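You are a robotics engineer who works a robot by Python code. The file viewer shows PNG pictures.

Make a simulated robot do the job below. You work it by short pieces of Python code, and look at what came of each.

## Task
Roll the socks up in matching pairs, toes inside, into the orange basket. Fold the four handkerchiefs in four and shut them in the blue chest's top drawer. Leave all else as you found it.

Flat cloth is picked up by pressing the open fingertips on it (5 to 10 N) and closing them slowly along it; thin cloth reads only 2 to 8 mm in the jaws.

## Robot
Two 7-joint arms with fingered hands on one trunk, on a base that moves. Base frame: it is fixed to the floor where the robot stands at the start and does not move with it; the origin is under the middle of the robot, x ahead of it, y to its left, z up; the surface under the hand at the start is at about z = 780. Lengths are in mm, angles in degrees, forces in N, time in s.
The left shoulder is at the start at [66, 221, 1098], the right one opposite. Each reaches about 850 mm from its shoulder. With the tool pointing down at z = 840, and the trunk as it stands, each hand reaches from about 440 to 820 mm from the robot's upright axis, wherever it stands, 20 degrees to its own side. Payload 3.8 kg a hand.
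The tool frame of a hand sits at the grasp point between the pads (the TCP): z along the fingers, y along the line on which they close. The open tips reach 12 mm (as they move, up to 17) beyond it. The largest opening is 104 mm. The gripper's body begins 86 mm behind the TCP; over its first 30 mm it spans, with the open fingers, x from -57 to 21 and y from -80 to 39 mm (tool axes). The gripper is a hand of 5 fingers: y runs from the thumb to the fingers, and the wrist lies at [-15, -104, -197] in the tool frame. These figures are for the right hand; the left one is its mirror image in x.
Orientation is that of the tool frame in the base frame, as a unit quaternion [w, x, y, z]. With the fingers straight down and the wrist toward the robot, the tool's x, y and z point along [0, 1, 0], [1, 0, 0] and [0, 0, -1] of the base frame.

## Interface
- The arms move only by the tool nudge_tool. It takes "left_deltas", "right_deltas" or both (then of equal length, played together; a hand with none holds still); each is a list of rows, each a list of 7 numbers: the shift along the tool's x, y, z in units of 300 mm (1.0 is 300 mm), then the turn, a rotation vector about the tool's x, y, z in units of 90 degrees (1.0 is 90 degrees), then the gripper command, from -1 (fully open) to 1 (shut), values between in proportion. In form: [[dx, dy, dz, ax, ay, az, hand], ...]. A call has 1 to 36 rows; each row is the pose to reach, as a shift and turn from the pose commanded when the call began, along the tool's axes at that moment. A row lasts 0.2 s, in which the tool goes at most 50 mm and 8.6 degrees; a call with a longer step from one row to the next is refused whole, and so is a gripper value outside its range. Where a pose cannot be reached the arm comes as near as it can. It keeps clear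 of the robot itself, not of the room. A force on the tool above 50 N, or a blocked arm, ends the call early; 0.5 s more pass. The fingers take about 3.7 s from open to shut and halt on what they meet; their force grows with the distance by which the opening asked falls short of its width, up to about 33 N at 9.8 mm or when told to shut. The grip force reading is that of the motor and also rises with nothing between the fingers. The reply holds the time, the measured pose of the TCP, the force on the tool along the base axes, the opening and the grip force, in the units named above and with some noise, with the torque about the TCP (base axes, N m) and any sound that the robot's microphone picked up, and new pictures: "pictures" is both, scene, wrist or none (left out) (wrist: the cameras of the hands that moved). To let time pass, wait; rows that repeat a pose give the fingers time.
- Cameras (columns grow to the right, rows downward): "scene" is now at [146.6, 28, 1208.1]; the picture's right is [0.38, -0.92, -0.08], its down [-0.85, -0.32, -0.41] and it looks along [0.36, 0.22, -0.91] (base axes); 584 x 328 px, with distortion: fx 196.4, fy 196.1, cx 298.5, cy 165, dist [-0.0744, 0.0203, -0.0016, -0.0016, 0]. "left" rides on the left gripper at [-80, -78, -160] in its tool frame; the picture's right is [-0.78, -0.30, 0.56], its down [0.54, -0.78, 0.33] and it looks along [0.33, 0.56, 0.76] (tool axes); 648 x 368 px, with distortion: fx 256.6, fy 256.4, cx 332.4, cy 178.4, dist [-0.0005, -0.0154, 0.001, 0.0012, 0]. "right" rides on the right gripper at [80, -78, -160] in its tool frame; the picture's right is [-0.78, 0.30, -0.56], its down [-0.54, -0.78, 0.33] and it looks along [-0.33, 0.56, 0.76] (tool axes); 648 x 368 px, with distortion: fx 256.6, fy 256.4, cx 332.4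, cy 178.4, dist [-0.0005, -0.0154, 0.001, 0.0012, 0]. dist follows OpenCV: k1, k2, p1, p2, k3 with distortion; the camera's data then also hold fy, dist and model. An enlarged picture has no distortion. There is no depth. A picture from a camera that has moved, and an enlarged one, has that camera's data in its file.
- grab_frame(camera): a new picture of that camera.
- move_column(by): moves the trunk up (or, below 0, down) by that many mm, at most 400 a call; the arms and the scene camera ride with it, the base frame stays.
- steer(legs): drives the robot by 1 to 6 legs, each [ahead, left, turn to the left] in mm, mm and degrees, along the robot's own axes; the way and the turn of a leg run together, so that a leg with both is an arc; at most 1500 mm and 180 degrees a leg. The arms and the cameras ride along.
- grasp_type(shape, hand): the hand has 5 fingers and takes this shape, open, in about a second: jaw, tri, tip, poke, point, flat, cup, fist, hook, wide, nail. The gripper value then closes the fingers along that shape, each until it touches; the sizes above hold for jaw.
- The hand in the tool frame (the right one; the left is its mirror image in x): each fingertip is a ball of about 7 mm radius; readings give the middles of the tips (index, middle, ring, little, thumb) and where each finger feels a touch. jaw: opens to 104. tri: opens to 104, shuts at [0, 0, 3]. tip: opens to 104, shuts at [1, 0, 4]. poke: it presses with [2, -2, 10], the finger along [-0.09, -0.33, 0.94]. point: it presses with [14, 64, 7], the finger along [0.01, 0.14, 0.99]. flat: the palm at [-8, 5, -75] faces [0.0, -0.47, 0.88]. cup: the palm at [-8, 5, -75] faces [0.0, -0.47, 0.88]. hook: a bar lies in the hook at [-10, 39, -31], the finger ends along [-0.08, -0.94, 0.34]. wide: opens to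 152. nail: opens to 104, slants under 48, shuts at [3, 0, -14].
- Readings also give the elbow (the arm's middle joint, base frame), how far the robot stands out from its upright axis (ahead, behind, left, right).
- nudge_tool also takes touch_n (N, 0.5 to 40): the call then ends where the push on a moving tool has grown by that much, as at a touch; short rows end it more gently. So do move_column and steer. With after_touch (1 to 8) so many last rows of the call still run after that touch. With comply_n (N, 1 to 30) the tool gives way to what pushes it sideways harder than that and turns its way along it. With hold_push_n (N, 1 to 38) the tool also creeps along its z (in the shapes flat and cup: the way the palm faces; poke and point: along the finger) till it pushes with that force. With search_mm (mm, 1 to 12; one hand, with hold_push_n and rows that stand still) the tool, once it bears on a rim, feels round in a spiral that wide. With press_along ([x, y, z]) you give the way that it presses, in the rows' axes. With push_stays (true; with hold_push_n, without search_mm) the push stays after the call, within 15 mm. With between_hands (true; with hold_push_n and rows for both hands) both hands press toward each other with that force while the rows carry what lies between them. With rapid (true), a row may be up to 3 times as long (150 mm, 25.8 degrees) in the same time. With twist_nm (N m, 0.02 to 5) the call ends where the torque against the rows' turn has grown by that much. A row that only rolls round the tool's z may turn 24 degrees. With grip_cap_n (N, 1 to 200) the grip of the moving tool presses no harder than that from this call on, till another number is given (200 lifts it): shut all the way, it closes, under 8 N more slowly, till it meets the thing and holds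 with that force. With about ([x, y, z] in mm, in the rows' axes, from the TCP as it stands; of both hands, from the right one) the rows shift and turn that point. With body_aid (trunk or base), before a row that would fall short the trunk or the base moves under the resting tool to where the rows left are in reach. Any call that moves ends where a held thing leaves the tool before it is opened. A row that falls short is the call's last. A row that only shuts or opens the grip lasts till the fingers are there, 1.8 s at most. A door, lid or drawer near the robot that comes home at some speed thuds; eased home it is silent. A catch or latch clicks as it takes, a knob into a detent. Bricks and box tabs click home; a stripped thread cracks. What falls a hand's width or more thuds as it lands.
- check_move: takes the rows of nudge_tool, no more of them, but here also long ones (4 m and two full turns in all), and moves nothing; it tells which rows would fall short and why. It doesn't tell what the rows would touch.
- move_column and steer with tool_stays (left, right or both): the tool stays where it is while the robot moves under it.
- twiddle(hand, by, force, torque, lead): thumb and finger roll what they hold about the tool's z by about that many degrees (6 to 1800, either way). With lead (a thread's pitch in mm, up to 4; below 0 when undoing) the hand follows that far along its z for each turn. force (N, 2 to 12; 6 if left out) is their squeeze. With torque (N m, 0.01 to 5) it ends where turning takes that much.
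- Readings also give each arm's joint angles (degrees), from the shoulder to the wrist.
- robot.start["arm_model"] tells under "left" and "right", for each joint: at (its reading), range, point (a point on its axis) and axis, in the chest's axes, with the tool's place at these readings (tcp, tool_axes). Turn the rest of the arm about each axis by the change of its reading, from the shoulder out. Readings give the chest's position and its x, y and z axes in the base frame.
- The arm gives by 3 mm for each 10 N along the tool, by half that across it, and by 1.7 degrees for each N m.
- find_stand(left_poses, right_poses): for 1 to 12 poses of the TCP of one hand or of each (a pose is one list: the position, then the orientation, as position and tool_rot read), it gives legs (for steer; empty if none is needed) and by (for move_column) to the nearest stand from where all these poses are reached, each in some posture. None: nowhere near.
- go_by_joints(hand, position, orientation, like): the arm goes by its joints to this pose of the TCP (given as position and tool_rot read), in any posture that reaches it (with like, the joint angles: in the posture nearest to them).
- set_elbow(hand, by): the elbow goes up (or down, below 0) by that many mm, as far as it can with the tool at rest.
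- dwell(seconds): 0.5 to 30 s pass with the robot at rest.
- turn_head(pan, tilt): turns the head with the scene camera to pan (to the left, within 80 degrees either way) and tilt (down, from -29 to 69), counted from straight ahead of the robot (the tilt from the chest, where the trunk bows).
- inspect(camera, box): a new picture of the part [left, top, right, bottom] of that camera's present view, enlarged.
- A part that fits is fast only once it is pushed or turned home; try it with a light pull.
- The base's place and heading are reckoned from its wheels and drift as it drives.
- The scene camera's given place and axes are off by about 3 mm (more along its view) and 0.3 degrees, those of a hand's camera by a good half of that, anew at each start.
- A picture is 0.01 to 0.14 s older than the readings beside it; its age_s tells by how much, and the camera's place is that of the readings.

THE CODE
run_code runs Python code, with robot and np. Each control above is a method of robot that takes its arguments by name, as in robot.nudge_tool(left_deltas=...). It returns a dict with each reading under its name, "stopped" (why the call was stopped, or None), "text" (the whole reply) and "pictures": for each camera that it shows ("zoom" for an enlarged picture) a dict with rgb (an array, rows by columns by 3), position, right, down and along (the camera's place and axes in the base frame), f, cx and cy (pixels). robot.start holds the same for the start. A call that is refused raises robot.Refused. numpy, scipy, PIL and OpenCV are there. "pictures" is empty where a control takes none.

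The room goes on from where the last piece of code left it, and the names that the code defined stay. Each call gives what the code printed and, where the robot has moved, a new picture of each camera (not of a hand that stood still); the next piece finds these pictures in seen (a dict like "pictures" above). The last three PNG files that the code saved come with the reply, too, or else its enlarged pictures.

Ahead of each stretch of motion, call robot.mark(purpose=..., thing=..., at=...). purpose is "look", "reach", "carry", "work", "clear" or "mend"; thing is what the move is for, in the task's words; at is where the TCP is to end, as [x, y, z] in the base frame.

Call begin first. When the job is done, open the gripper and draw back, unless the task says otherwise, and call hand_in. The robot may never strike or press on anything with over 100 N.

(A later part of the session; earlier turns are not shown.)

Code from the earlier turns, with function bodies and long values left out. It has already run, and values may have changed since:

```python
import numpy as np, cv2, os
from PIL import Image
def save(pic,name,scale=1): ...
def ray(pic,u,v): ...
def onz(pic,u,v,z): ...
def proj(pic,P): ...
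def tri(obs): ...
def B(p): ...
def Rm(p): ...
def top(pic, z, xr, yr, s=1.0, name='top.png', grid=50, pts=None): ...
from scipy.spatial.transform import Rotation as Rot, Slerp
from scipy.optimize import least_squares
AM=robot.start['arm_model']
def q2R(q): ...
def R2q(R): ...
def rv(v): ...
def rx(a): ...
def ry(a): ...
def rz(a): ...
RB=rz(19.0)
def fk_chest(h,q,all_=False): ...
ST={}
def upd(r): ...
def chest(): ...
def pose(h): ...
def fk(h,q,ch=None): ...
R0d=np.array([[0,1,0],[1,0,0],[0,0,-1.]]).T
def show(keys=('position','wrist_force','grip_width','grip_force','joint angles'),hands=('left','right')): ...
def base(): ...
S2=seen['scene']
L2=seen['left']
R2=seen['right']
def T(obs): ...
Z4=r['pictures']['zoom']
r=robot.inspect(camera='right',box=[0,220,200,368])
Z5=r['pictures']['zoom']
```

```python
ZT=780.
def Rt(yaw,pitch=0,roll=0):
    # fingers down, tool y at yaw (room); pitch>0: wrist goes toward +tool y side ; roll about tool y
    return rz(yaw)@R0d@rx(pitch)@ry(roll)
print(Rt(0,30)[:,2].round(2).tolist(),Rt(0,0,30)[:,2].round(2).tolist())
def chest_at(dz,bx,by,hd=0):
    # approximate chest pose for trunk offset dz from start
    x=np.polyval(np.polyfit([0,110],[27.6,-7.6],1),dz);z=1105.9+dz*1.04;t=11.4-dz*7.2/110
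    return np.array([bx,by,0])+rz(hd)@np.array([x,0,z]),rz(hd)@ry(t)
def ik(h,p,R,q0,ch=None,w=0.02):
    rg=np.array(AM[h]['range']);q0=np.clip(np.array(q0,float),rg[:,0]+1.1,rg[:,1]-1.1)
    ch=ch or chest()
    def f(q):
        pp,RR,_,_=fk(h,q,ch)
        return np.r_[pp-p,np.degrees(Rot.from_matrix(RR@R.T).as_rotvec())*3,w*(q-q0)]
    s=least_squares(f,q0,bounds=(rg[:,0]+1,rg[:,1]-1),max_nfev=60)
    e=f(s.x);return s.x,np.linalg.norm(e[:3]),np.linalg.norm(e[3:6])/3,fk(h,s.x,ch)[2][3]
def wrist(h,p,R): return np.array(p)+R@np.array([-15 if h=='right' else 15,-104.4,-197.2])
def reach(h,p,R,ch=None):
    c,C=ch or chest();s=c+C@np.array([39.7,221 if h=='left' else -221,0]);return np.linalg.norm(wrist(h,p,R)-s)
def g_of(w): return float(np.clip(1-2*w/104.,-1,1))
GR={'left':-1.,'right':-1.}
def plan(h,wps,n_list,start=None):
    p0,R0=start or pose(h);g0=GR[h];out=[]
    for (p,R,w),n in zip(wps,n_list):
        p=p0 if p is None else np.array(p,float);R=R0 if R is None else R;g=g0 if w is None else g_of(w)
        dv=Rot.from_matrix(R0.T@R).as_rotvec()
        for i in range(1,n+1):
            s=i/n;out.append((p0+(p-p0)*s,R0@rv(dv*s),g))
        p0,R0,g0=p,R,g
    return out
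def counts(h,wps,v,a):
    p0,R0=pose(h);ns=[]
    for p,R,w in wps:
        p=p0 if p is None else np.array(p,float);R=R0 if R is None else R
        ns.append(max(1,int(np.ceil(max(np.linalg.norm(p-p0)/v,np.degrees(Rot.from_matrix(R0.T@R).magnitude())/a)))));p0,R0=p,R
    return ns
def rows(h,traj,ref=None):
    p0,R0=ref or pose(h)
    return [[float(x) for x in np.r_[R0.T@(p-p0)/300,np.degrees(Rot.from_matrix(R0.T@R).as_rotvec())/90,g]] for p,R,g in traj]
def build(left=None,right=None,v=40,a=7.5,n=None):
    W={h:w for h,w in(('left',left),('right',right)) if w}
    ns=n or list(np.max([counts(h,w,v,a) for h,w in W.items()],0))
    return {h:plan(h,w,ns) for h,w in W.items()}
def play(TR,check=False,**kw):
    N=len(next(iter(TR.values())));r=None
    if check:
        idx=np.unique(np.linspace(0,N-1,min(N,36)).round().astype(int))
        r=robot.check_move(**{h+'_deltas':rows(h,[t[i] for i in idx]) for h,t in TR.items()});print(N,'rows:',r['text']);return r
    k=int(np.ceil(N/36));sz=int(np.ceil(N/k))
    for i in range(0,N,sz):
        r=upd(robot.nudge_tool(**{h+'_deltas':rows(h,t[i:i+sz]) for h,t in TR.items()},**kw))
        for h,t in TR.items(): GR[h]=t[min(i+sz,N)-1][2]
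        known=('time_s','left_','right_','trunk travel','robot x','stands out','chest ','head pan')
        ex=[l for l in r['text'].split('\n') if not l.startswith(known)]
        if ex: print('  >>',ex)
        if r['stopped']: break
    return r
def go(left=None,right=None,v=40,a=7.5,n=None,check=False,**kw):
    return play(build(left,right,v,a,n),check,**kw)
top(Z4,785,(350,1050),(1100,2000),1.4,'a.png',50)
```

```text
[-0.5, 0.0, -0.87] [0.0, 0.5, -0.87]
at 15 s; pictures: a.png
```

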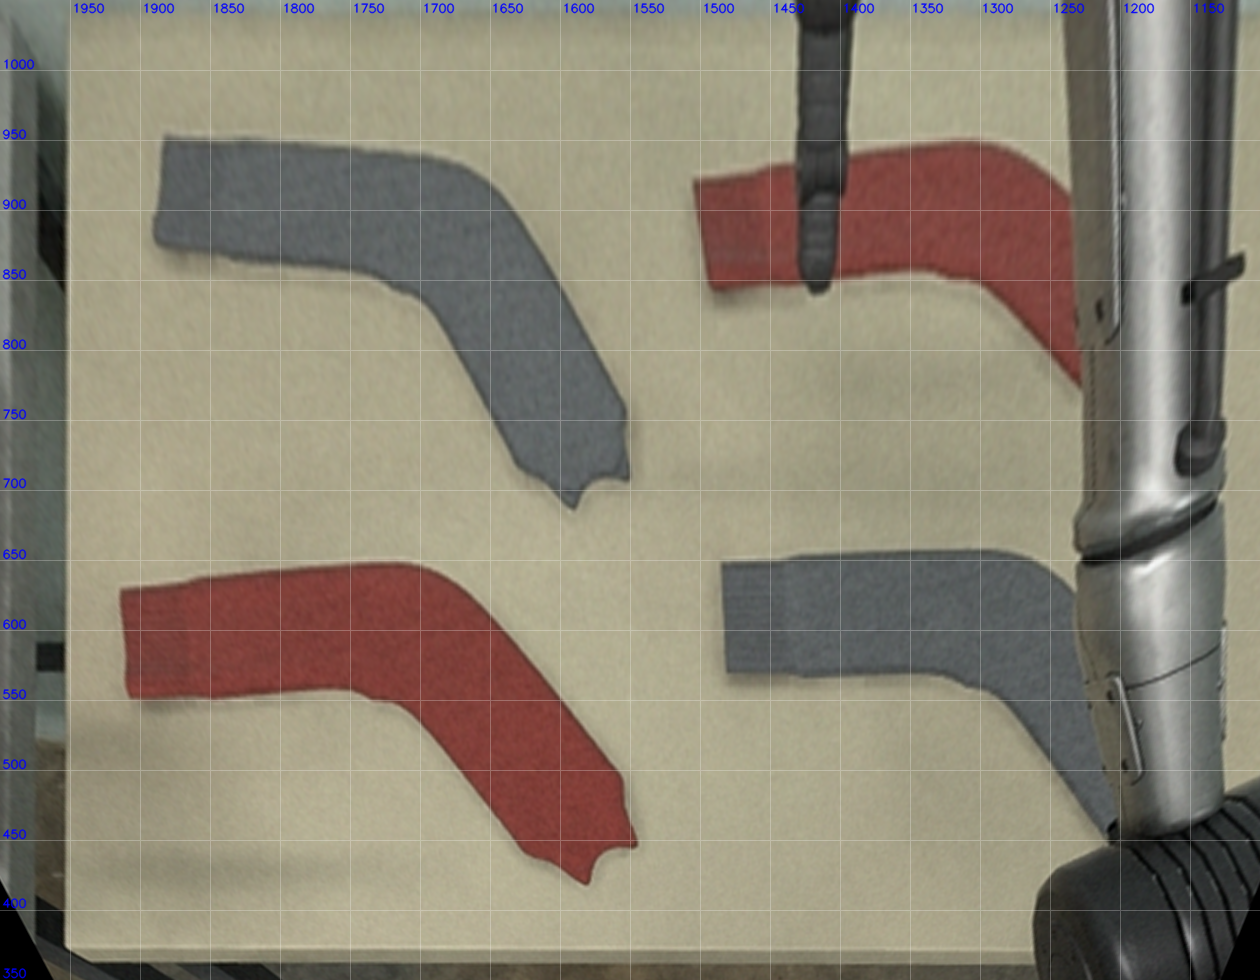

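```python
def u(a): return np.array([np.cos(np.radians(a)),np.sin(np.radians(a)),0])
for dz,bx,by in[(-20,150,1630),(0,150,1630),(0,170,1630)]:
    ch=chest_at(dz,bx,by)
    for h,p,R in[('left',[912,1851,797],Rt(-5)),('right',[732,1590,797],Rt(29)),('left',[880,1840,960],Rt(-5)),('right',[700,1580,960],Rt(29))]:
        q,e,ea,el=ik(h,np.array(p,float),R,ST[h+'_joint angles'],ch);print(dz,bx,h,round(reach(h,p,R,ch)),q,round(e,1),round(ea,1),el)
for dz,bx,by in[(-20,-10,1280),(60,-10,1280),(110,-10,1280)]:
    ch=chest_at(dz,bx,by)
    for h,p,R in[('left',[610,1447,800],Rt(2)),('right',[466,1166,800],Rt(38)),('left',[700,1400,950],Rt(2)),('right',[560,1120,950],Rt(38))]:
        q,e,ea,el=ik(h,np.array(p,float),R,ST[h+'_joint angles'],ch);print(dz,bx,h,round(reach(h,p,R,ch)),q,round(e,1),round(ea,1),el)
off=np.array([150-3,1630-1496,0])
go(left=[(np.array([830,1851,1020])-off,Rt(-5),60)],right=[(np.array([700,1585,1020])-off,Rt(29),60)],check=True)
```

```text
-20 150 left 593 [ 70.4   7.7 -11.2  46.8  15.3 -66.4  -2.3] 0.0 0.0 [ 483.6 1884.3  946.2]
-20 150 right 449 [ 41.5   3.1 -21.7  98.9  16.9 -87.1  -1.8] 0.0 0.0 [ 387.8 1403.7  833.9]
-20 150 left 561 [ 78.7  10.3 -13.6  62.7  18.5 -89.3   3.1] 0.0 0.0 [ 498.1 1896.6  985.7]
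-20 150 right 416 [  57.3   -1.7  -16.7  107.4   19.4 -112.4    1.4] 0.0 0.0 [ 447.9 1425.7  888.9]
0 150 left 602 [ 70.3   6.6 -10.6  40.5  14.8 -61.7  -3.6] 0.0 0.0 [ 480.6 1879.1  973.3]
0 150 right 459 [ 39.4   3.6 -22.2  96.1  17.  -83.4  -2.4] 0.0 0.0 [ 377.8 1401.6  853.1]
0 150 left 564 [ 75.9  10.  -13.4  61.2  17.9 -86.4   2.6] 0.0 0.0 [ 489.6 1894.9  999.9]
0 150 right 418 [  53.5   -0.7  -17.3  106.9   19.2 -109.1    0.8] 0.0 0.0 [ 433.2 1420.9  900.5]
0 170 left 583 [ 63.9   8.6 -11.4  52.4  15.5 -66.6  -1.3] 0.0 0.0 [ 484.  1888.9  945. ]
0 170 right 440 [ 36.4   4.7 -22.9 101.1  16.6 -84.9  -1. ] 0.0 0.0 [ 384.7 1396.2  845.2]
0 170 left 544 [ 72.2  12.4 -14.6  69.3  19.9 -89.8   4.9] 0.0 0.0 [ 500.9 1906.3  983.3]
0 170 right 399 [  51.3   -0.4  -17.9  111.5   19.1 -111.4    2.1] 0.0 0.0 [ 445.6 1419.9  892.4]
-20 -10 left 451 [ 42.8  12.4 -16.8  98.2   8.6 -88.3  19.7] 0.0 0.0 [ 231.1 1555.2  842.4]
-20 -10 right 341 [ 23.4  12.6 -11.1 124.8  28.8 -95.6 -12.1] 0.0 0.0 [ 144.3 1000.7  800.6]
-20 -10 left 545 [ 75.2   1.8 -18.5  69.1   8.3 -93.3  18.1] 0.0 0.0 [ 334.8 1500.8  966.4]
-20 -10 right 430 [  56.6    8.4   -3.4  103.7   33.5 -112.1  -16.4] 0.0 0.0 [ 284.6 1017.6  888.8]
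60 -10 left 498 [ 34.6   8.8 -16.   85.    4.7 -73.4  17.6] 0.0 0.0 [ 195.4 1537.6  918.5]
60 -10 right 393 [ 14.5  15.8 -14.6 112.8  28.9 -79.  -15.5] 0.0 0.0 [100.9 986.4 885.9]
60 -10 left 565 [ 64.8   0.3 -17.8  60.9   5.3 -80.6  17.4] 0.0 0.0 [ 298.8 1493.6 1029.4]
60 -10 right 450 [ 42.9  10.   -5.3  98.7  32.5 -98.9 -21.1] 0.0 0.0 [ 228.7 1010.5  945.7]
110 -10 left 533 [ 32.    5.8 -14.7  73.5   2.3 -63.4  16. ] 0.0 0.0 [ 183.2 1523.2  973.3]
110 -10 right 433 [ 11.6  16.8 -17.5 103.1  29.7 -69.2 -17.7] 0.0 0.0 [ 86.6 982.8 941.5]
110 -10 left 584 [ 60.8  -1.3 -16.9  51.5   3.5 -71.1  16.8] 0.0 0.0 [ 281.3 1485.9 1080.9]
110 -10 right 470 [ 36.3  10.6  -6.7  93.   32.3 -90.3 -24.1] 0.0 0.0 [ 200.  1008.2  989.7]
9 rows: every row is in reach
left fingertips at the last pose, as now bent (base frame): [[144.0, 1854.0, 1017.0], [141.0, 1871.0, 1016.0], [138.0, 1887.0, 1020.0], [131.0, 1901.0, 1039.0], [29.0, 1832.0, 1018.0]]
right fingertips at the last pose, as now bent (base frame): [[85.0, 1599.0, 1017.0], [98.0, 1589.0, 1016.0], [111.0, 1577.0, 1020.0], [120.0, 1566.0, 1039.0], [11.0, 1508.0, 1018.0]]
at 15 s; pictures: scene
```

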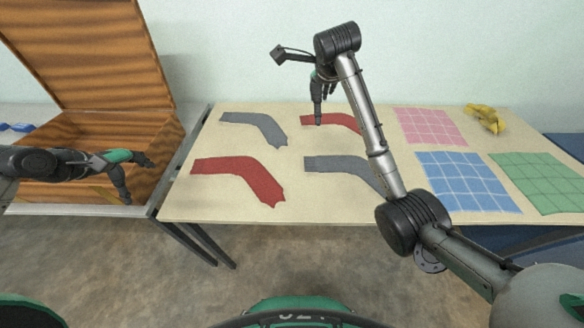

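```python
def drive(X,Y,hd=0,**kw):
    b=base();d=rz(-b[2])@np.array([X-b[0],Y-b[1],0]);t=hd-b[2]
    if abs(t)<1.0: t=0
    r=upd(robot.steer(legs=[[float(d[0]),float(d[1]),float(t)]],**kw))
    if r['stopped']: print('STOP',r['stopped'])
    return r
def mark(p,t,at): robot.mark(purpose=p,thing=t,at=[float(x) for x in B(at)])
mark('reach','far grey sock',[912,1851,797])
off=np.array([165-3,1630-1496,0])
go(left=[(np.array([850,1851,1000])-off,Rt(-5),60)],right=[(np.array([715,1585,1000])-off,Rt(29),60)]);show()
drive(165,1630);show()
upd(robot.move_column(by=-95));show()
print(ST['left_fingertips'],ST['right_fingertips'],Rm(ST['left_elbow']),Rm(ST['right_elbow']))
```

```text
>> ["left joints allow a turn about the tool's z of: [50.0, -80.0]", "right joints allow a turn about the tool's z of: [80.0, -110.0]"]
t 17.6 stopped None base [   3.  1495.5    0.6] chest [  -5.4 1496.4 1219.9] tilt 4.2 travel [-292.0, 165.0]
left [ 687.3 1718.   999.3] z [-0.0, 0.0, -1.0] y [1.0, -0.09, -0.0] F [-0.1  0.3 -0.1] w 60.0 gf 0.0 q [62.2, 20.6, -29.0, 65.4, 31.7, -76.5, 10.5]
right [ 552.9 1451.7  999.9] z [0.0, 0.0, -1.0] y [0.88, 0.48, 0.0] F [-0.   0.2 -0.1] w 60.0 gf 0.0 q [45.6, 14.1, -29.5, 99.6, 30.5, -90.3, 9.4]
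t 20.0 stopped None base [ 159.1 1625.2    0.5] chest [ 155.2 1626.4 1219.8] tilt 4.3 travel [-291.0, 165.0]
left [ 847.5 1847.9  999. ] z [-0.0, 0.0, -1.0] y [1.0, -0.09, -0.0] F [0.  0.  0.2] w 60.0 gf 0.1 q [62.2, 20.6, -29.0, 65.6, 31.6, -76.5, 10.6]
right [ 713.2 1582.4  999.3] z [-0.0, 0.01, -1.0] y [0.88, 0.48, 0.0] F [ 0.4 -0.   0.2] w 60.0 gf 0.0 q [45.6, 14.1, -29.5, 99.6, 30.5, -90.3, 9.4]
t 21.8 stopped None base [ 158.9 1625.1    0.5] chest [ 183.9 1626.  1121.1] tilt 10.2 travel [-196.0, 260.0]
left [ 845.7 1847.4  907. ] z [0.0, 0.0, -1.0] y [1.0, -0.08, 0.0] F [0.2 0.6 0.3] w 60.0 gf 0.0 q [61.0, 18.5, -19.6, 77.0, 25.0, -84.0, 9.0]
right [ 711.6 1581.5  906.9] z [0.01, 0.01, -1.0] y [0.88, 0.48, 0.01] F [0.1 0.1 0.1] w 60.0 gf 0.1 q [48.7, 14.9, -28.7, 107.4, 29.8, -94.4, 11.7]
[[-5.8, 37.3, 4.3], [10.7, 37.2, 3.6], [26.4, 37.7, 0.5], [42.9, 40.2, -11.7], [0.0, -38.2, 3.2]] [[6.0, 36.8, 4.4], [-11.0, 37.4, 3.5], [-27.1, 37.8, -0.3], [-43.0, 40.3, -11.9], [0.3, -37.5, 2.6]] [ 454.3 1933.4  957.9] [ 425.6 1346.7  905.7]
at 22 s; pictures: scene, right, left
```

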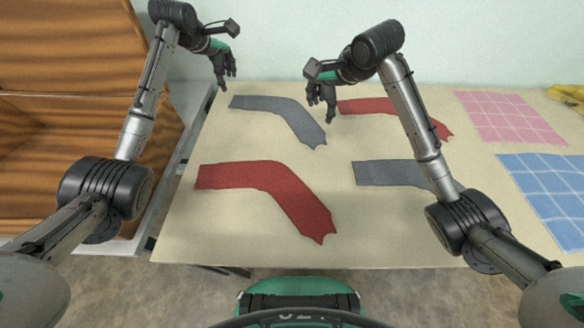

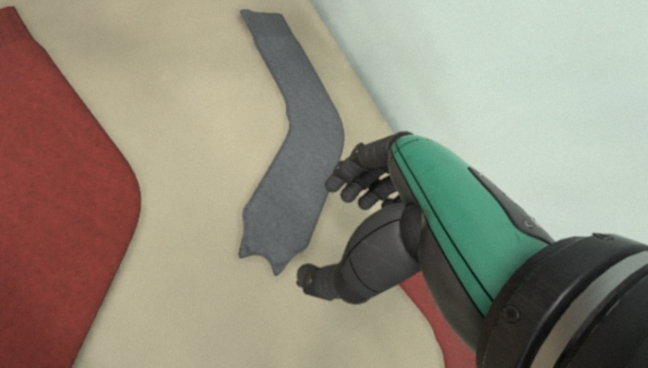

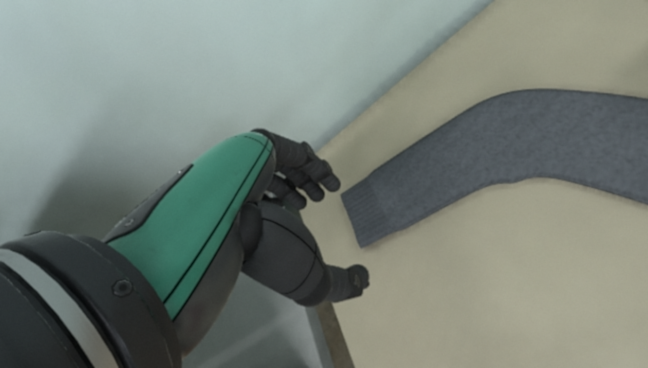

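```python
S3=seen['scene'];L3=seen['left'];R3=seen['right']
print('cuff far',T([(L3,341.5,194.5),(R3,281,14)]),'near',T([(L3,361,247),(R3,240,10)]))
print('toe',T([(S3,313,149.5),(R3,240,258)]),T([(S3,326.5,144),(R3,276,276)]))
a=top(L3,785,(650,1000),(1500,1950),1.3,None,50);b=top(R3,785,(650,1000),(1500,1950),1.3,None,50)
Image.fromarray(np.hstack([a,b])).save('a.png')
top(S3,785,(350,1050),(1000,2000),1.2,'b.png',50)
```

```text
cuff far (array([ 937.3, 1873.9,  798.6]), [2.1, 2.1]) near (array([ 864.5, 1881.4,  798.1]), [2.0, 2.0])
toe (array([ 681.2, 1590.6,  791.5]), [0.2, 0.2]) (array([ 701.2, 1551.3,  793.2]), [1.1, 1.1])
at 22 s; pictures: a.png, b.png
```

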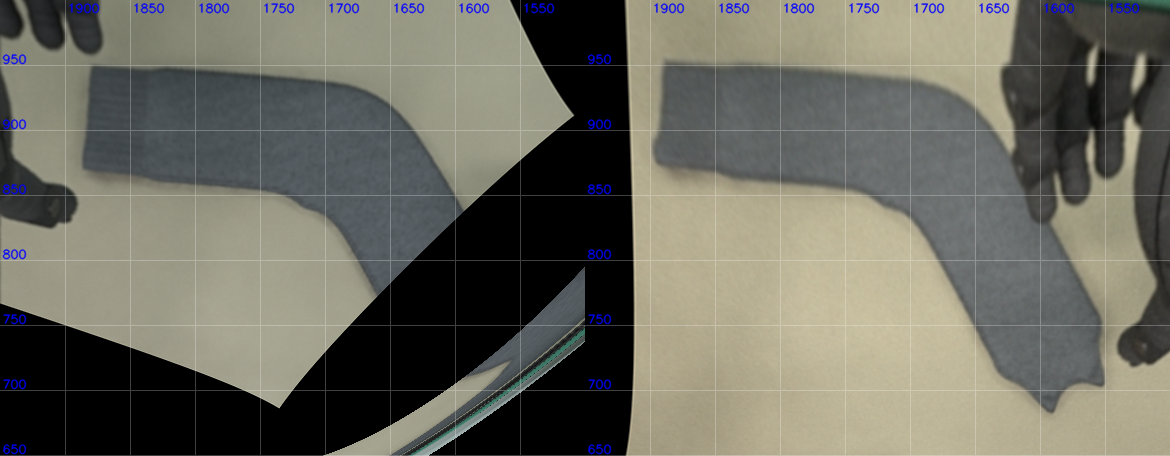

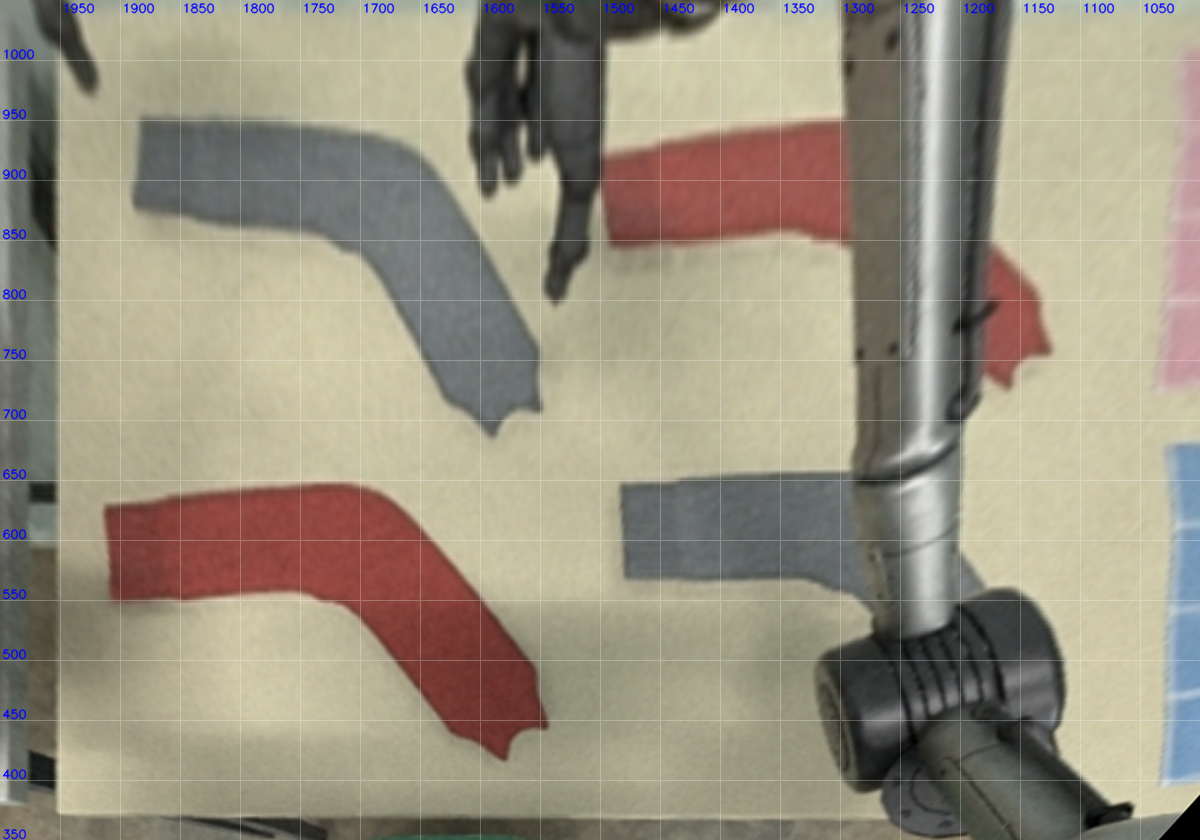

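```python
go(left=[([903,1843,815],Rt(-5),48)],right=[([730,1595,815],Rt(29),48)],v=30)
def still(hands,n,w=None,**kw):
    TR={}
    for h in hands:
        p,R=pose(h);g0=GR[h];g1=g0 if w is None else g_of(w)
        TR[h]=[(p,R,g0+(g1-g0)*(i+1)/n) for i in range(n)]
    return play(TR,**kw)
r=still(['left','right'],10,hold_push_n=6);show()
print(r['text'])
```

```text
>> ["left joints allow a turn about the tool's z of: [30.0, -50.0]", "right joints allow a turn about the tool's z of: [100.0, -110.0]"]
  >> ["left joints allow a turn about the tool's z of: [30.0, -50.0]", "right joints allow a turn about the tool's z of: [100.0, -110.0]"]
t 25.5 stopped None base [ 158.8 1625.1    0.5] chest [ 183.2 1625.9 1121.1] tilt 10.2 travel [-196.0, 260.0]
left [ 903.7 1842.6  794.4] z [0.01, 0.0, -1.0] y [1.0, -0.09, 0.01] F [-1.   0.4  5.2] w 47.4 gf 0.1 q [65.5, 11.0, -22.1, 46.5, 23.2, -60.5, 2.0]
right [ 729.8 1595.4  798.3] z [0.0, 0.0, -1.0] y [0.87, 0.49, 0.0] F [ 0.8 -0.6  5.6] w 48.0 gf 0.1 q [41.2, 14.5, -33.2, 97.5, 24.7, -78.0, 8.7]
time_s: 25.5
left_position: [254.6, 2036.4, 794.4]
left_tool_rot: [0.001, 0.618, 0.786, 0.003]
left_wrist_force: [-1.1, 0.0, 5.2]
left_mean force: [-0.15, 0.01, 1.52]
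left_ft_torque: [0.03, -0.1, 0.01]
left_grip_width: 47.4
left_grip_force: 0.1
left_shape: jaw
left_fingertips: [[-5.7, 29.8, 4.0], [10.3, 30.7, 4.4], [26.9, 31.4, -0.5], [42.0, 34.0, -12.9], [0.2, -32.0, 3.4]]
left_joint angles: [65.5, 11.0, -22.1, 46.5, 23.2, -60.5, 2.0]
left_elbow: [-170.0, 1946.9, 971.9]
right_position: [170.6, 1746.1, 798.3]
right_tool_rot: [0.001, 0.356, 0.935, 0.001]
right_wrist_force: [1.0, -0.3, 5.6]
right_mean force: [0.62, 0.04, 2.49]
right_ft_torque: [0.11, -0.07, 0.01]
right_grip_width: 48.0
right_grip_force: 0.1
right_shape: jaw
right_fingertips: [[6.0, 31.5, 3.8], [-11.3, 30.9, 4.7], [-26.1, 32.0, 0.1], [-42.4, 33.3, -11.8], [0.1, -31.8, 3.0]]
right_joint angles: [41.2, 14.5, -33.2, 97.5, 24.7, -78.0, 8.7]
right_elbow: [-64.9, 1406.0, 881.0]
left joints allow a turn about the tool's z of: [30.0, -50.0]
right joints allow a turn about the tool's z of: [100.0, -110.0]
trunk travel left (down, up): [-196.0, 260.0]
robot x, y, heading: [-378.9, 1588.3, 19.5]
stands out: [810.0, 380.0, 340.0, 350.0]
chest position: [-356.1, 1597.0, 1121.1]
chest axes: [[0.9264, 0.3323, -0.177], [-0.3376, 0.9413, 0.0001], [0.1666, 0.0596, 0.9842]]
head pan, tilt: [0.1, 45.0]
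at 25 s; pictures: scene, right, left
```

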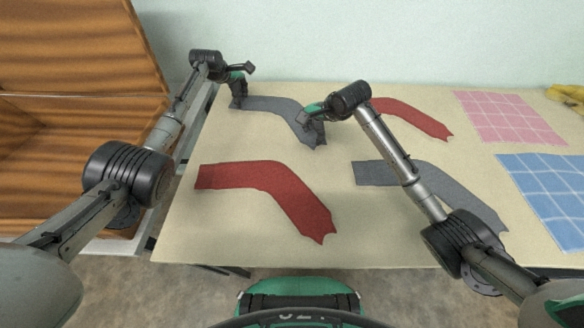

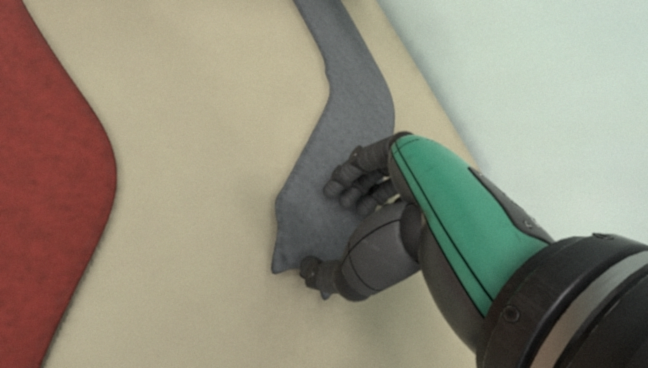

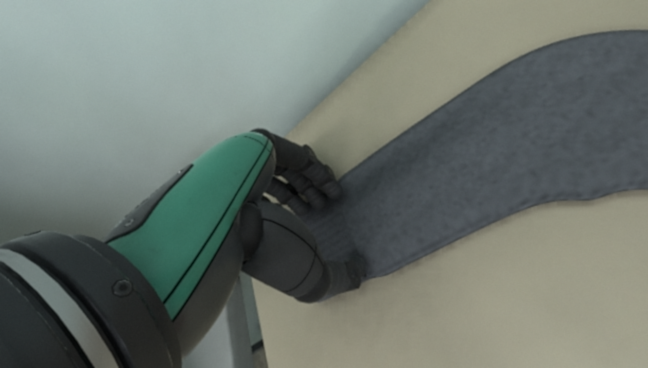

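```python
_known=('time_s','left_position','left_tool','left_wrist','left_ft','left_grip','left_shape','left_fingertips','left_joint','left_elbow','left_mean','left joints',
 'right_position','right_tool','right_wrist','right_ft','right_grip','right_shape','right_fingertips','right_joint','right_elbow','right_mean','right joints','trunk travel','robot x','stands out','chest ','head pan')
def play(TR,check=False,**kw):
    N=len(next(iter(TR.values())));r=None
    if check:
        idx=np.unique(np.linspace(0,N-1,min(N,36)).round().astype(int))
        r=robot.check_move(**{h+'_deltas':rows(h,[t[i] for i in idx]) for h,t in TR.items()});print(N,'rows:',[l for l in r['text'].split('\n') if 'fingertips' not in l]);return r
    k=int(np.ceil(N/36));sz=int(np.ceil(N/k))
    for i in range(0,N,sz):
        r=upd(robot.nudge_tool(**{h+'_deltas':rows(h,t[i:i+sz]) for h,t in TR.items()},**kw))
        for h,t in TR.items(): GR[h]=t[min(i+sz,N)-1][2]
        ex=[l for l in r['text'].split('\n') if not l.startswith(_known)]
        if ex: print('  >>',ex)
        if r['stopped']: break
    return r
r=still(['left','right'],10,w=0,hold_push_n=6.5);show()
pl,Rl=pose('left');pr,Rr=pose('right')
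mark('carry','far grey sock',[610,1447,805])
go(left=[(pl+[0,0,25],None,None)],right=[(pr+[0,0,25],None,None)],v=9);show()
```

```text
t 29.8 stopped None base [ 158.8 1625.1    0.5] chest [ 182.7 1626.1 1121.2] tilt 10.2 travel [-196.0, 260.0]
left [ 903.6 1842.7  793.7] z [0.01, -0.0, -1.0] y [1.0, -0.09, 0.01] F [ 0.2 -0.2  7. ] w 7.4 gf 32.6 q [65.5, 11.0, -22.0, 46.2, 23.2, -60.3, 1.9]
right [ 728.8 1595.8  797.3] z [0.0, 0.0, -1.0] y [0.87, 0.49, 0.0] F [-1.2  0.5  7.4] w 6.5 gf 33.5 q [41.1, 14.5, -33.2, 97.4, 24.8, -78.0, 8.6]
t 30.9 stopped None base [ 158.9 1625.1    0.5] chest [ 184.7 1626.1 1120.8] tilt 10.3 travel [-196.0, 260.0]
left [ 903.7 1842.4  812.8] z [-0.0, 0.0, -1.0] y [1.0, -0.09, -0.0] F [-0.2 -0.3  0.2] w 2.1 gf 32.6 q [66.3, 11.4, -21.8, 48.7, 23.2, -63.8, 2.5]
right [ 730.  1594.6  818.6] z [-0.0, -0.0, -1.0] y [0.87, 0.49, -0.01] F [ 0.5  0.5 -0.2] w 2.1 gf 33.3 q [43.1, 14.2, -32.6, 98.7, 25.6, -81.5, 9.0]
at 31 s; pictures: scene, right, left
```

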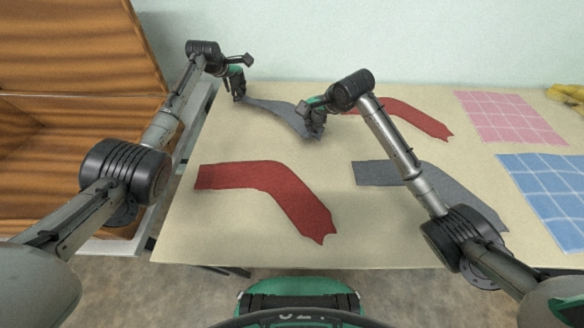

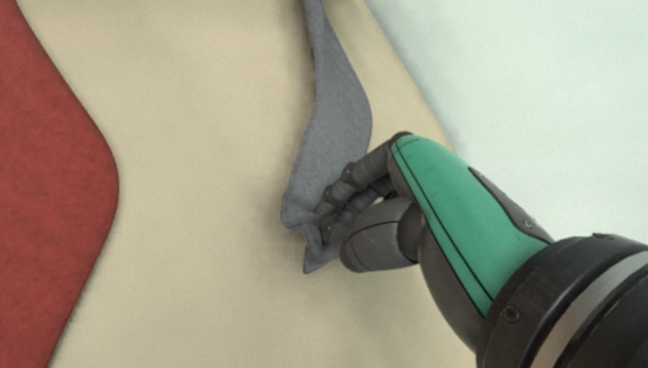

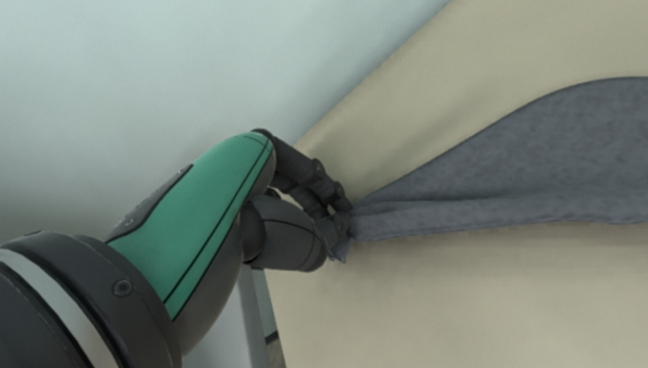

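```python
b=base();off=np.array([b[0]-10,b[1]-1300,0])
go(left=[([900,1840,880],None,None),(np.array([695,1410,945])+off,Rt(2),None)],right=[([735,1600,880],None,None),(np.array([562,1145,945])+off,Rt(37),None)],v=30);show()
drive(10,1300);show()
```

```text
t 34.0 stopped None base [ 158.9 1625.1    0.5] chest [ 184.7 1626.2 1121.6] tilt 10.2 travel [-196.0, 260.0]
left [ 843.9 1735.3  945.3] z [-0.0, 0.0, -1.0] y [1.0, 0.04, -0.0] F [-0.8  0.3 -0.2] w 2.0 gf 33.0 q [71.9, 12.7, -36.9, 74.8, 23.4, -89.2, 31.7]
right [ 710.9 1470.3  944.4] z [-0.0, -0.0, -1.0] y [0.8, 0.6, -0.0] F [ 0.2  0.5 -0.2] w 1.2 gf 33.3 q [48.5, 26.0, -14.6, 108.7, 47.5, -98.5, -3.9]
t 37.1 stopped None base [  18.7 1301.7    0.4] chest [  38.1 1301.3 1121.7] tilt 10.2 travel [-196.0, 261.0]
left [ 698.4 1406.8  945.8] z [-0.0, 0.0, -1.0] y [1.0, 0.04, -0.0] F [-0.2 -0.3  0.2] w 2.0 gf 33.2 q [71.9, 12.7, -36.9, 74.8, 23.4, -89.2, 31.7]
right [ 564.  1142.4  944.4] z [-0.0, -0.0, -1.0] y [0.81, 0.59, -0.0] F [-0.1  0.   0. ] w 1.2 gf 33.0 q [48.5, 26.0, -14.6, 108.7, 47.4, -98.5, -3.9]
at 37 s; pictures: scene, right, left
```

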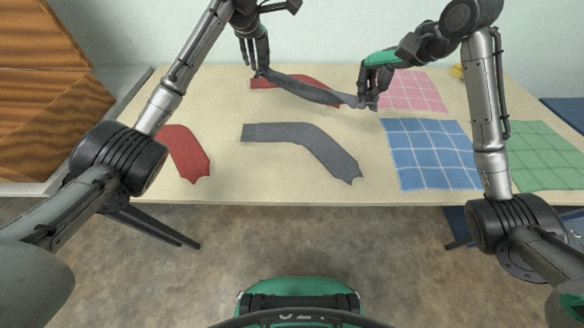

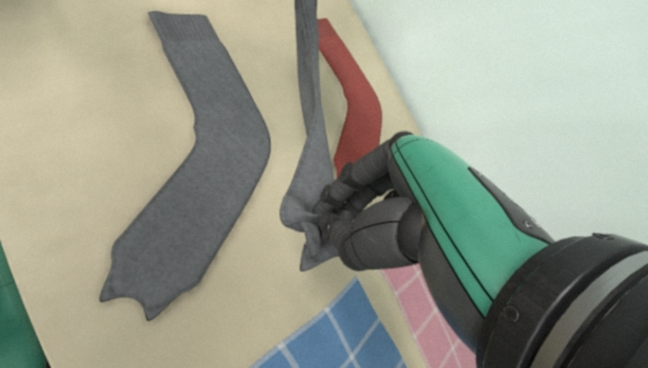

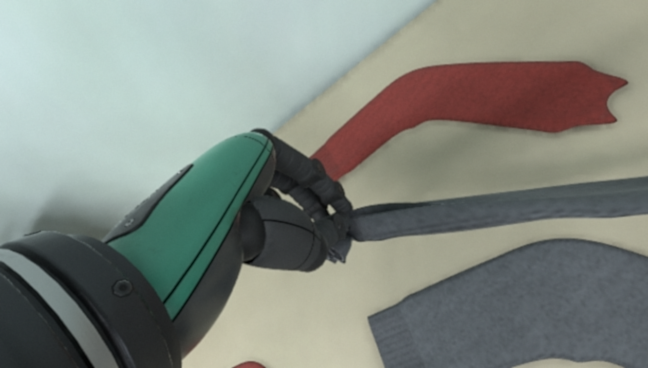

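```python
S4=seen['scene'];L4=seen['left'];R4=seen['right']
r=robot.inspect(camera='scene',box=[220,50,400,200]);Z=r['pictures']['zoom'];save(Z,'c.png',2)
a=top(Z,790,(380,720),(1080,1540),1.3,None,50);b=top(R4,790,(380,720),(1080,1540),1.3,None,50)
Image.fromarray(np.hstack([a,b])).save('a.png')
print(T([(S4,350,184.5),(R4,100,302)]),T([(S4,363,176),(R4,148,320)]),T([(S4,240,141),(R4,149,12)]),T([(L4,368,317),(R4,206,15)]))
```

```text
(array([ 421. , 1169.8,  789.2]), [0.7, 0.7]) (array([ 445.6, 1134. ,  793.1]), [1.2, 1.2]) (array([ 567. , 1483.1,  793.4]), [0.5, 0.5]) (array([ 646.8, 1486.6,  790.2]), [3.0, 3.0])
at 37 s; pictures: c.png, a.png
```

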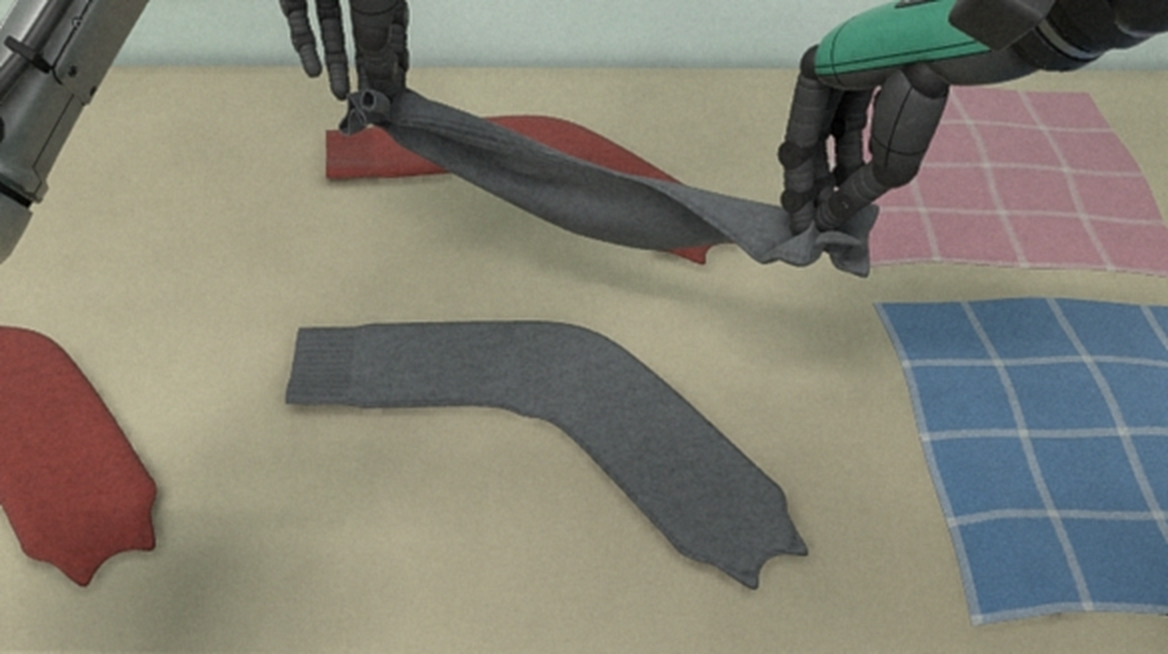

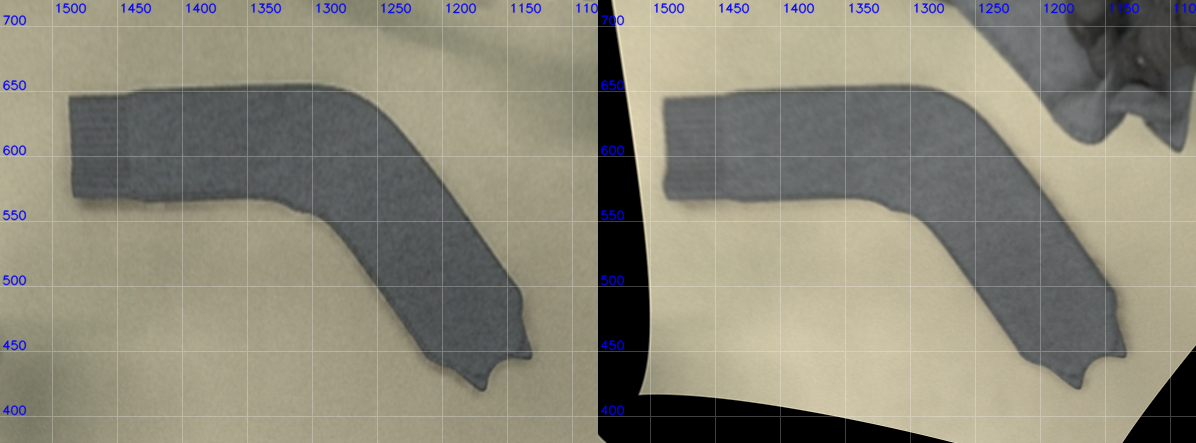

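```python
nn=u(-27);tl=np.array([608,1448,0.]);tr=np.array([478,1191,0.])
path=[(100,905),(85,880),(55,850),(25,828),(0,812)]
go(left=[(tl+nn*d+[0,0,z],Rt(2),None) for d,z in path],right=[(tr+nn*d+[0,0,z],Rt(37),None) for d,z in path],v=18);show()
r=robot.inspect(camera='scene',box=[220,70,400,220]);Z=r['pictures']['zoom'];save(Z,'c.png',2)
```

```text
t 40.5 stopped None base [  18.8 1302.     0.4] chest [  38.8 1302.2 1121.7] tilt 10.2 travel [-196.0, 261.0]
left [ 607.7 1449.   812. ] z [0.0, 0.01, -1.0] y [1.0, 0.04, 0.0] F [ 0.3 -0.   0.4] w 2.0 gf 32.6 q [45.1, 27.2, -36.2, 100.3, 19.5, -82.9, 38.5]
right [ 478.3 1191.9  812.9] z [0.0, 0.0, -1.0] y [0.8, 0.6, 0.0] F [ 0.   0.1 -0.3] w 1.2 gf 33.2 q [21.5, 28.2, -19.9, 124.4, 35.8, -83.6, 0.1]
at 40 s; pictures: scene, right, left, c.png
```

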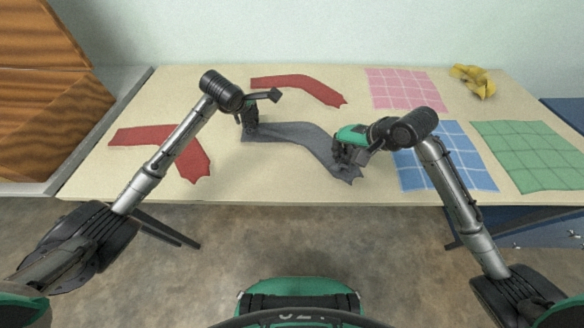

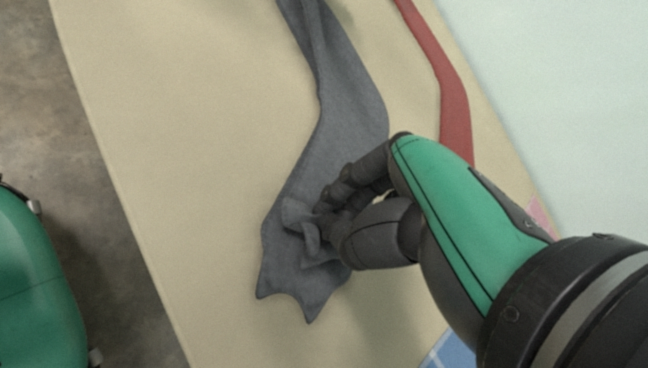

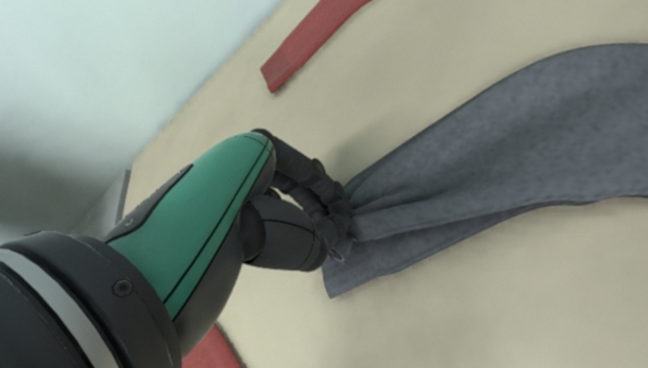

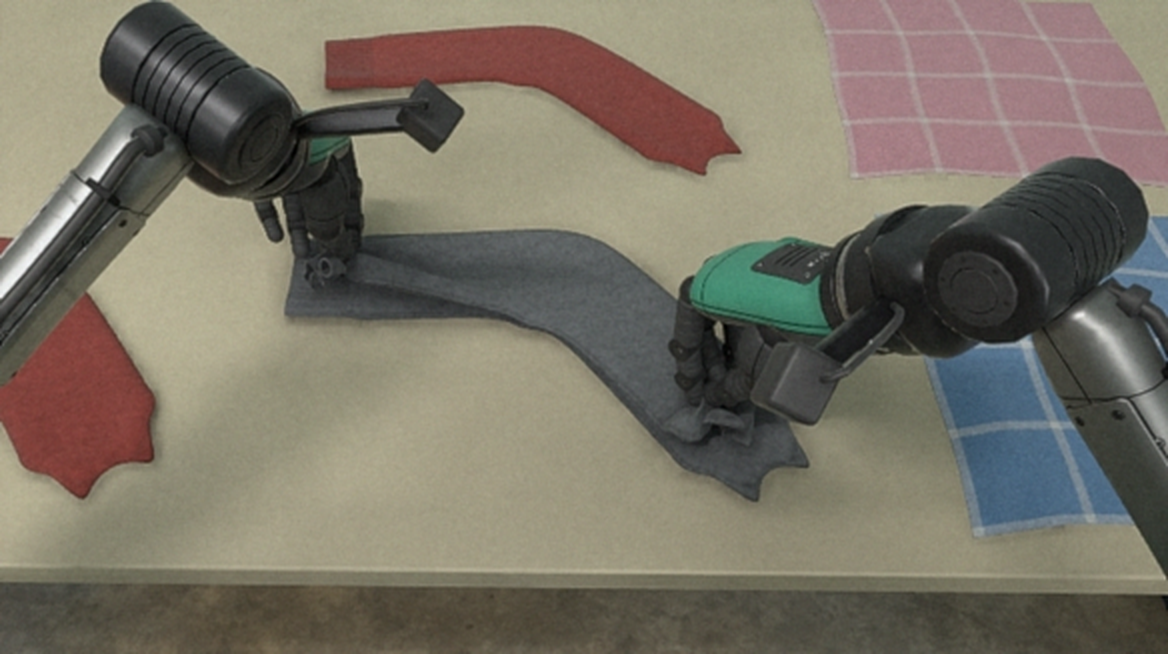

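```python
mark('clear','grey sock',[470,1185,860])
go(left=[(tl+[0,0,800],Rt(2),None)],right=[(tr+[0,0,803],Rt(37),None)],v=6);show()
go(left=[(tl+[0,0,799],Rt(2),48)],right=[(tr-u(37)*18+[0,0,802],Rt(37),48)],n=[9]);show()
go(left=[(tl+[0,0,830],Rt(2),48),(tl+[60,40,900],Rt(2),48)],right=[(tr-u(37)*18+[0,0,830],Rt(37),48),(tr+[60,-30,900],Rt(37),48)],v=25);show()
r=robot.inspect(camera='scene',box=[220,70,400,220]);Z=r['pictures']['zoom'];save(Z,'c.png',2)
```

```text
t 41.6 stopped None base [  18.8 1302.     0.4] chest [  38.6 1302.2 1121.7] tilt 10.2 travel [-196.0, 261.0]
left [ 607.9 1447.5  800.7] z [-0.0, -0.0, -1.0] y [1.0, 0.03, -0.0] F [0.5 0.2 2.5] w 2.0 gf 32.7 q [44.2, 27.2, -36.3, 99.4, 19.4, -80.9, 38.2]
right [ 477.5 1191.   802.5] z [0.0, 0.0, -1.0] y [0.8, 0.6, 0.0] F [0.5 0.2 0.5] w 1.2 gf 33.1 q [20.2, 28.5, -20.0, 123.9, 35.4, -81.9, -0.5]
t 43.7 stopped None base [  18.8 1302.     0.4] chest [  38.9 1302.2 1121.6] tilt 10.2 travel [-196.0, 261.0]
left [ 608.4 1447.9  797.8] z [-0.0, -0.0, -1.0] y [1.0, 0.04, -0.0] F [-0.  -0.1  0.4] w 49.3 gf 0.0 q [44.0, 27.0, -36.4, 99.1, 19.0, -80.9, 38.7]
right [ 464.5 1180.3  801.5] z [-0.0, 0.0, -1.0] y [0.8, 0.6, 0.0] F [0.4 0.4 0.3] w 48.0 gf 0.0 q [16.9, 30.5, -17.9, 126.8, 36.1, -81.4, -0.2]
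t 45.6 stopped None base [  18.8 1302.     0.4] chest [  39.1 1302.1 1121.7] tilt 10.2 travel [-196.0, 261.0]
left [ 667.8 1488.   900.7] z [-0.0, -0.01, -1.0] y [1.0, 0.04, -0.0] F [-0.1 -0.1  0. ] w 49.2 gf 0.2 q [59.9, 25.5, -31.9, 88.1, 27.7, -86.7, 29.1]
right [ 537.7 1161.2  900.2] z [-0.0, -0.01, -1.0] y [0.8, 0.61, -0.01] F [-0.3  0.2  0.2] w 47.9 gf 0.1 q [39.9, 26.7, -16.3, 114.8, 44.8, -94.6, -2.8]
at 46 s; pictures: scene, right, left, c.png
```

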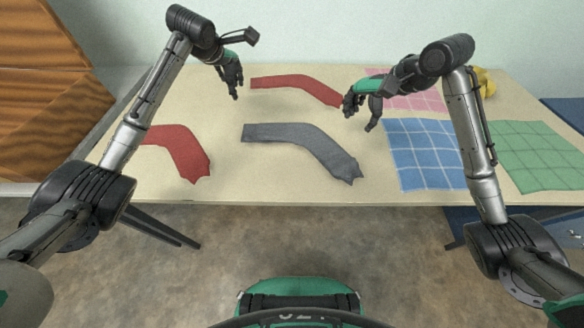

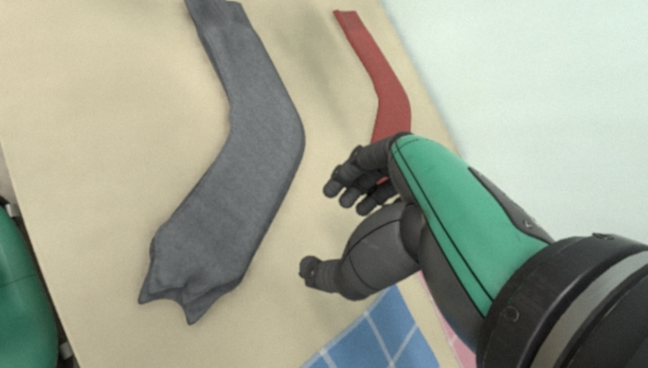

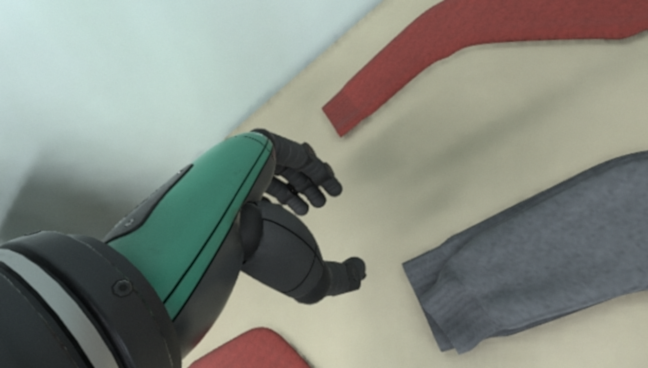

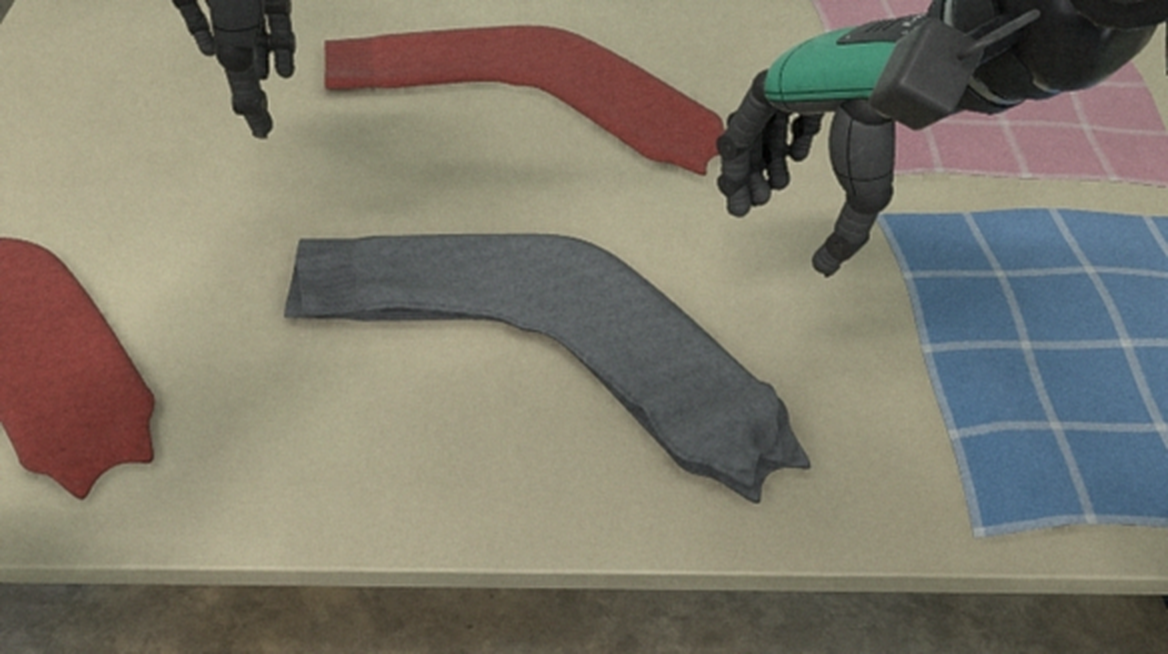

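```python
top(Z,790,(380,1000),(1080,1560),1.4,'a.png',50)
a=top(L4,790,(680,1000),(1080,1560),1.3,None,50);b=top(S3,790,(380,700),(1500,1980),1.3,None,50)
Image.fromarray(np.hstack([a,b])).save('b.png')
```

```text
at 46 s; pictures: a.png, b.png
```

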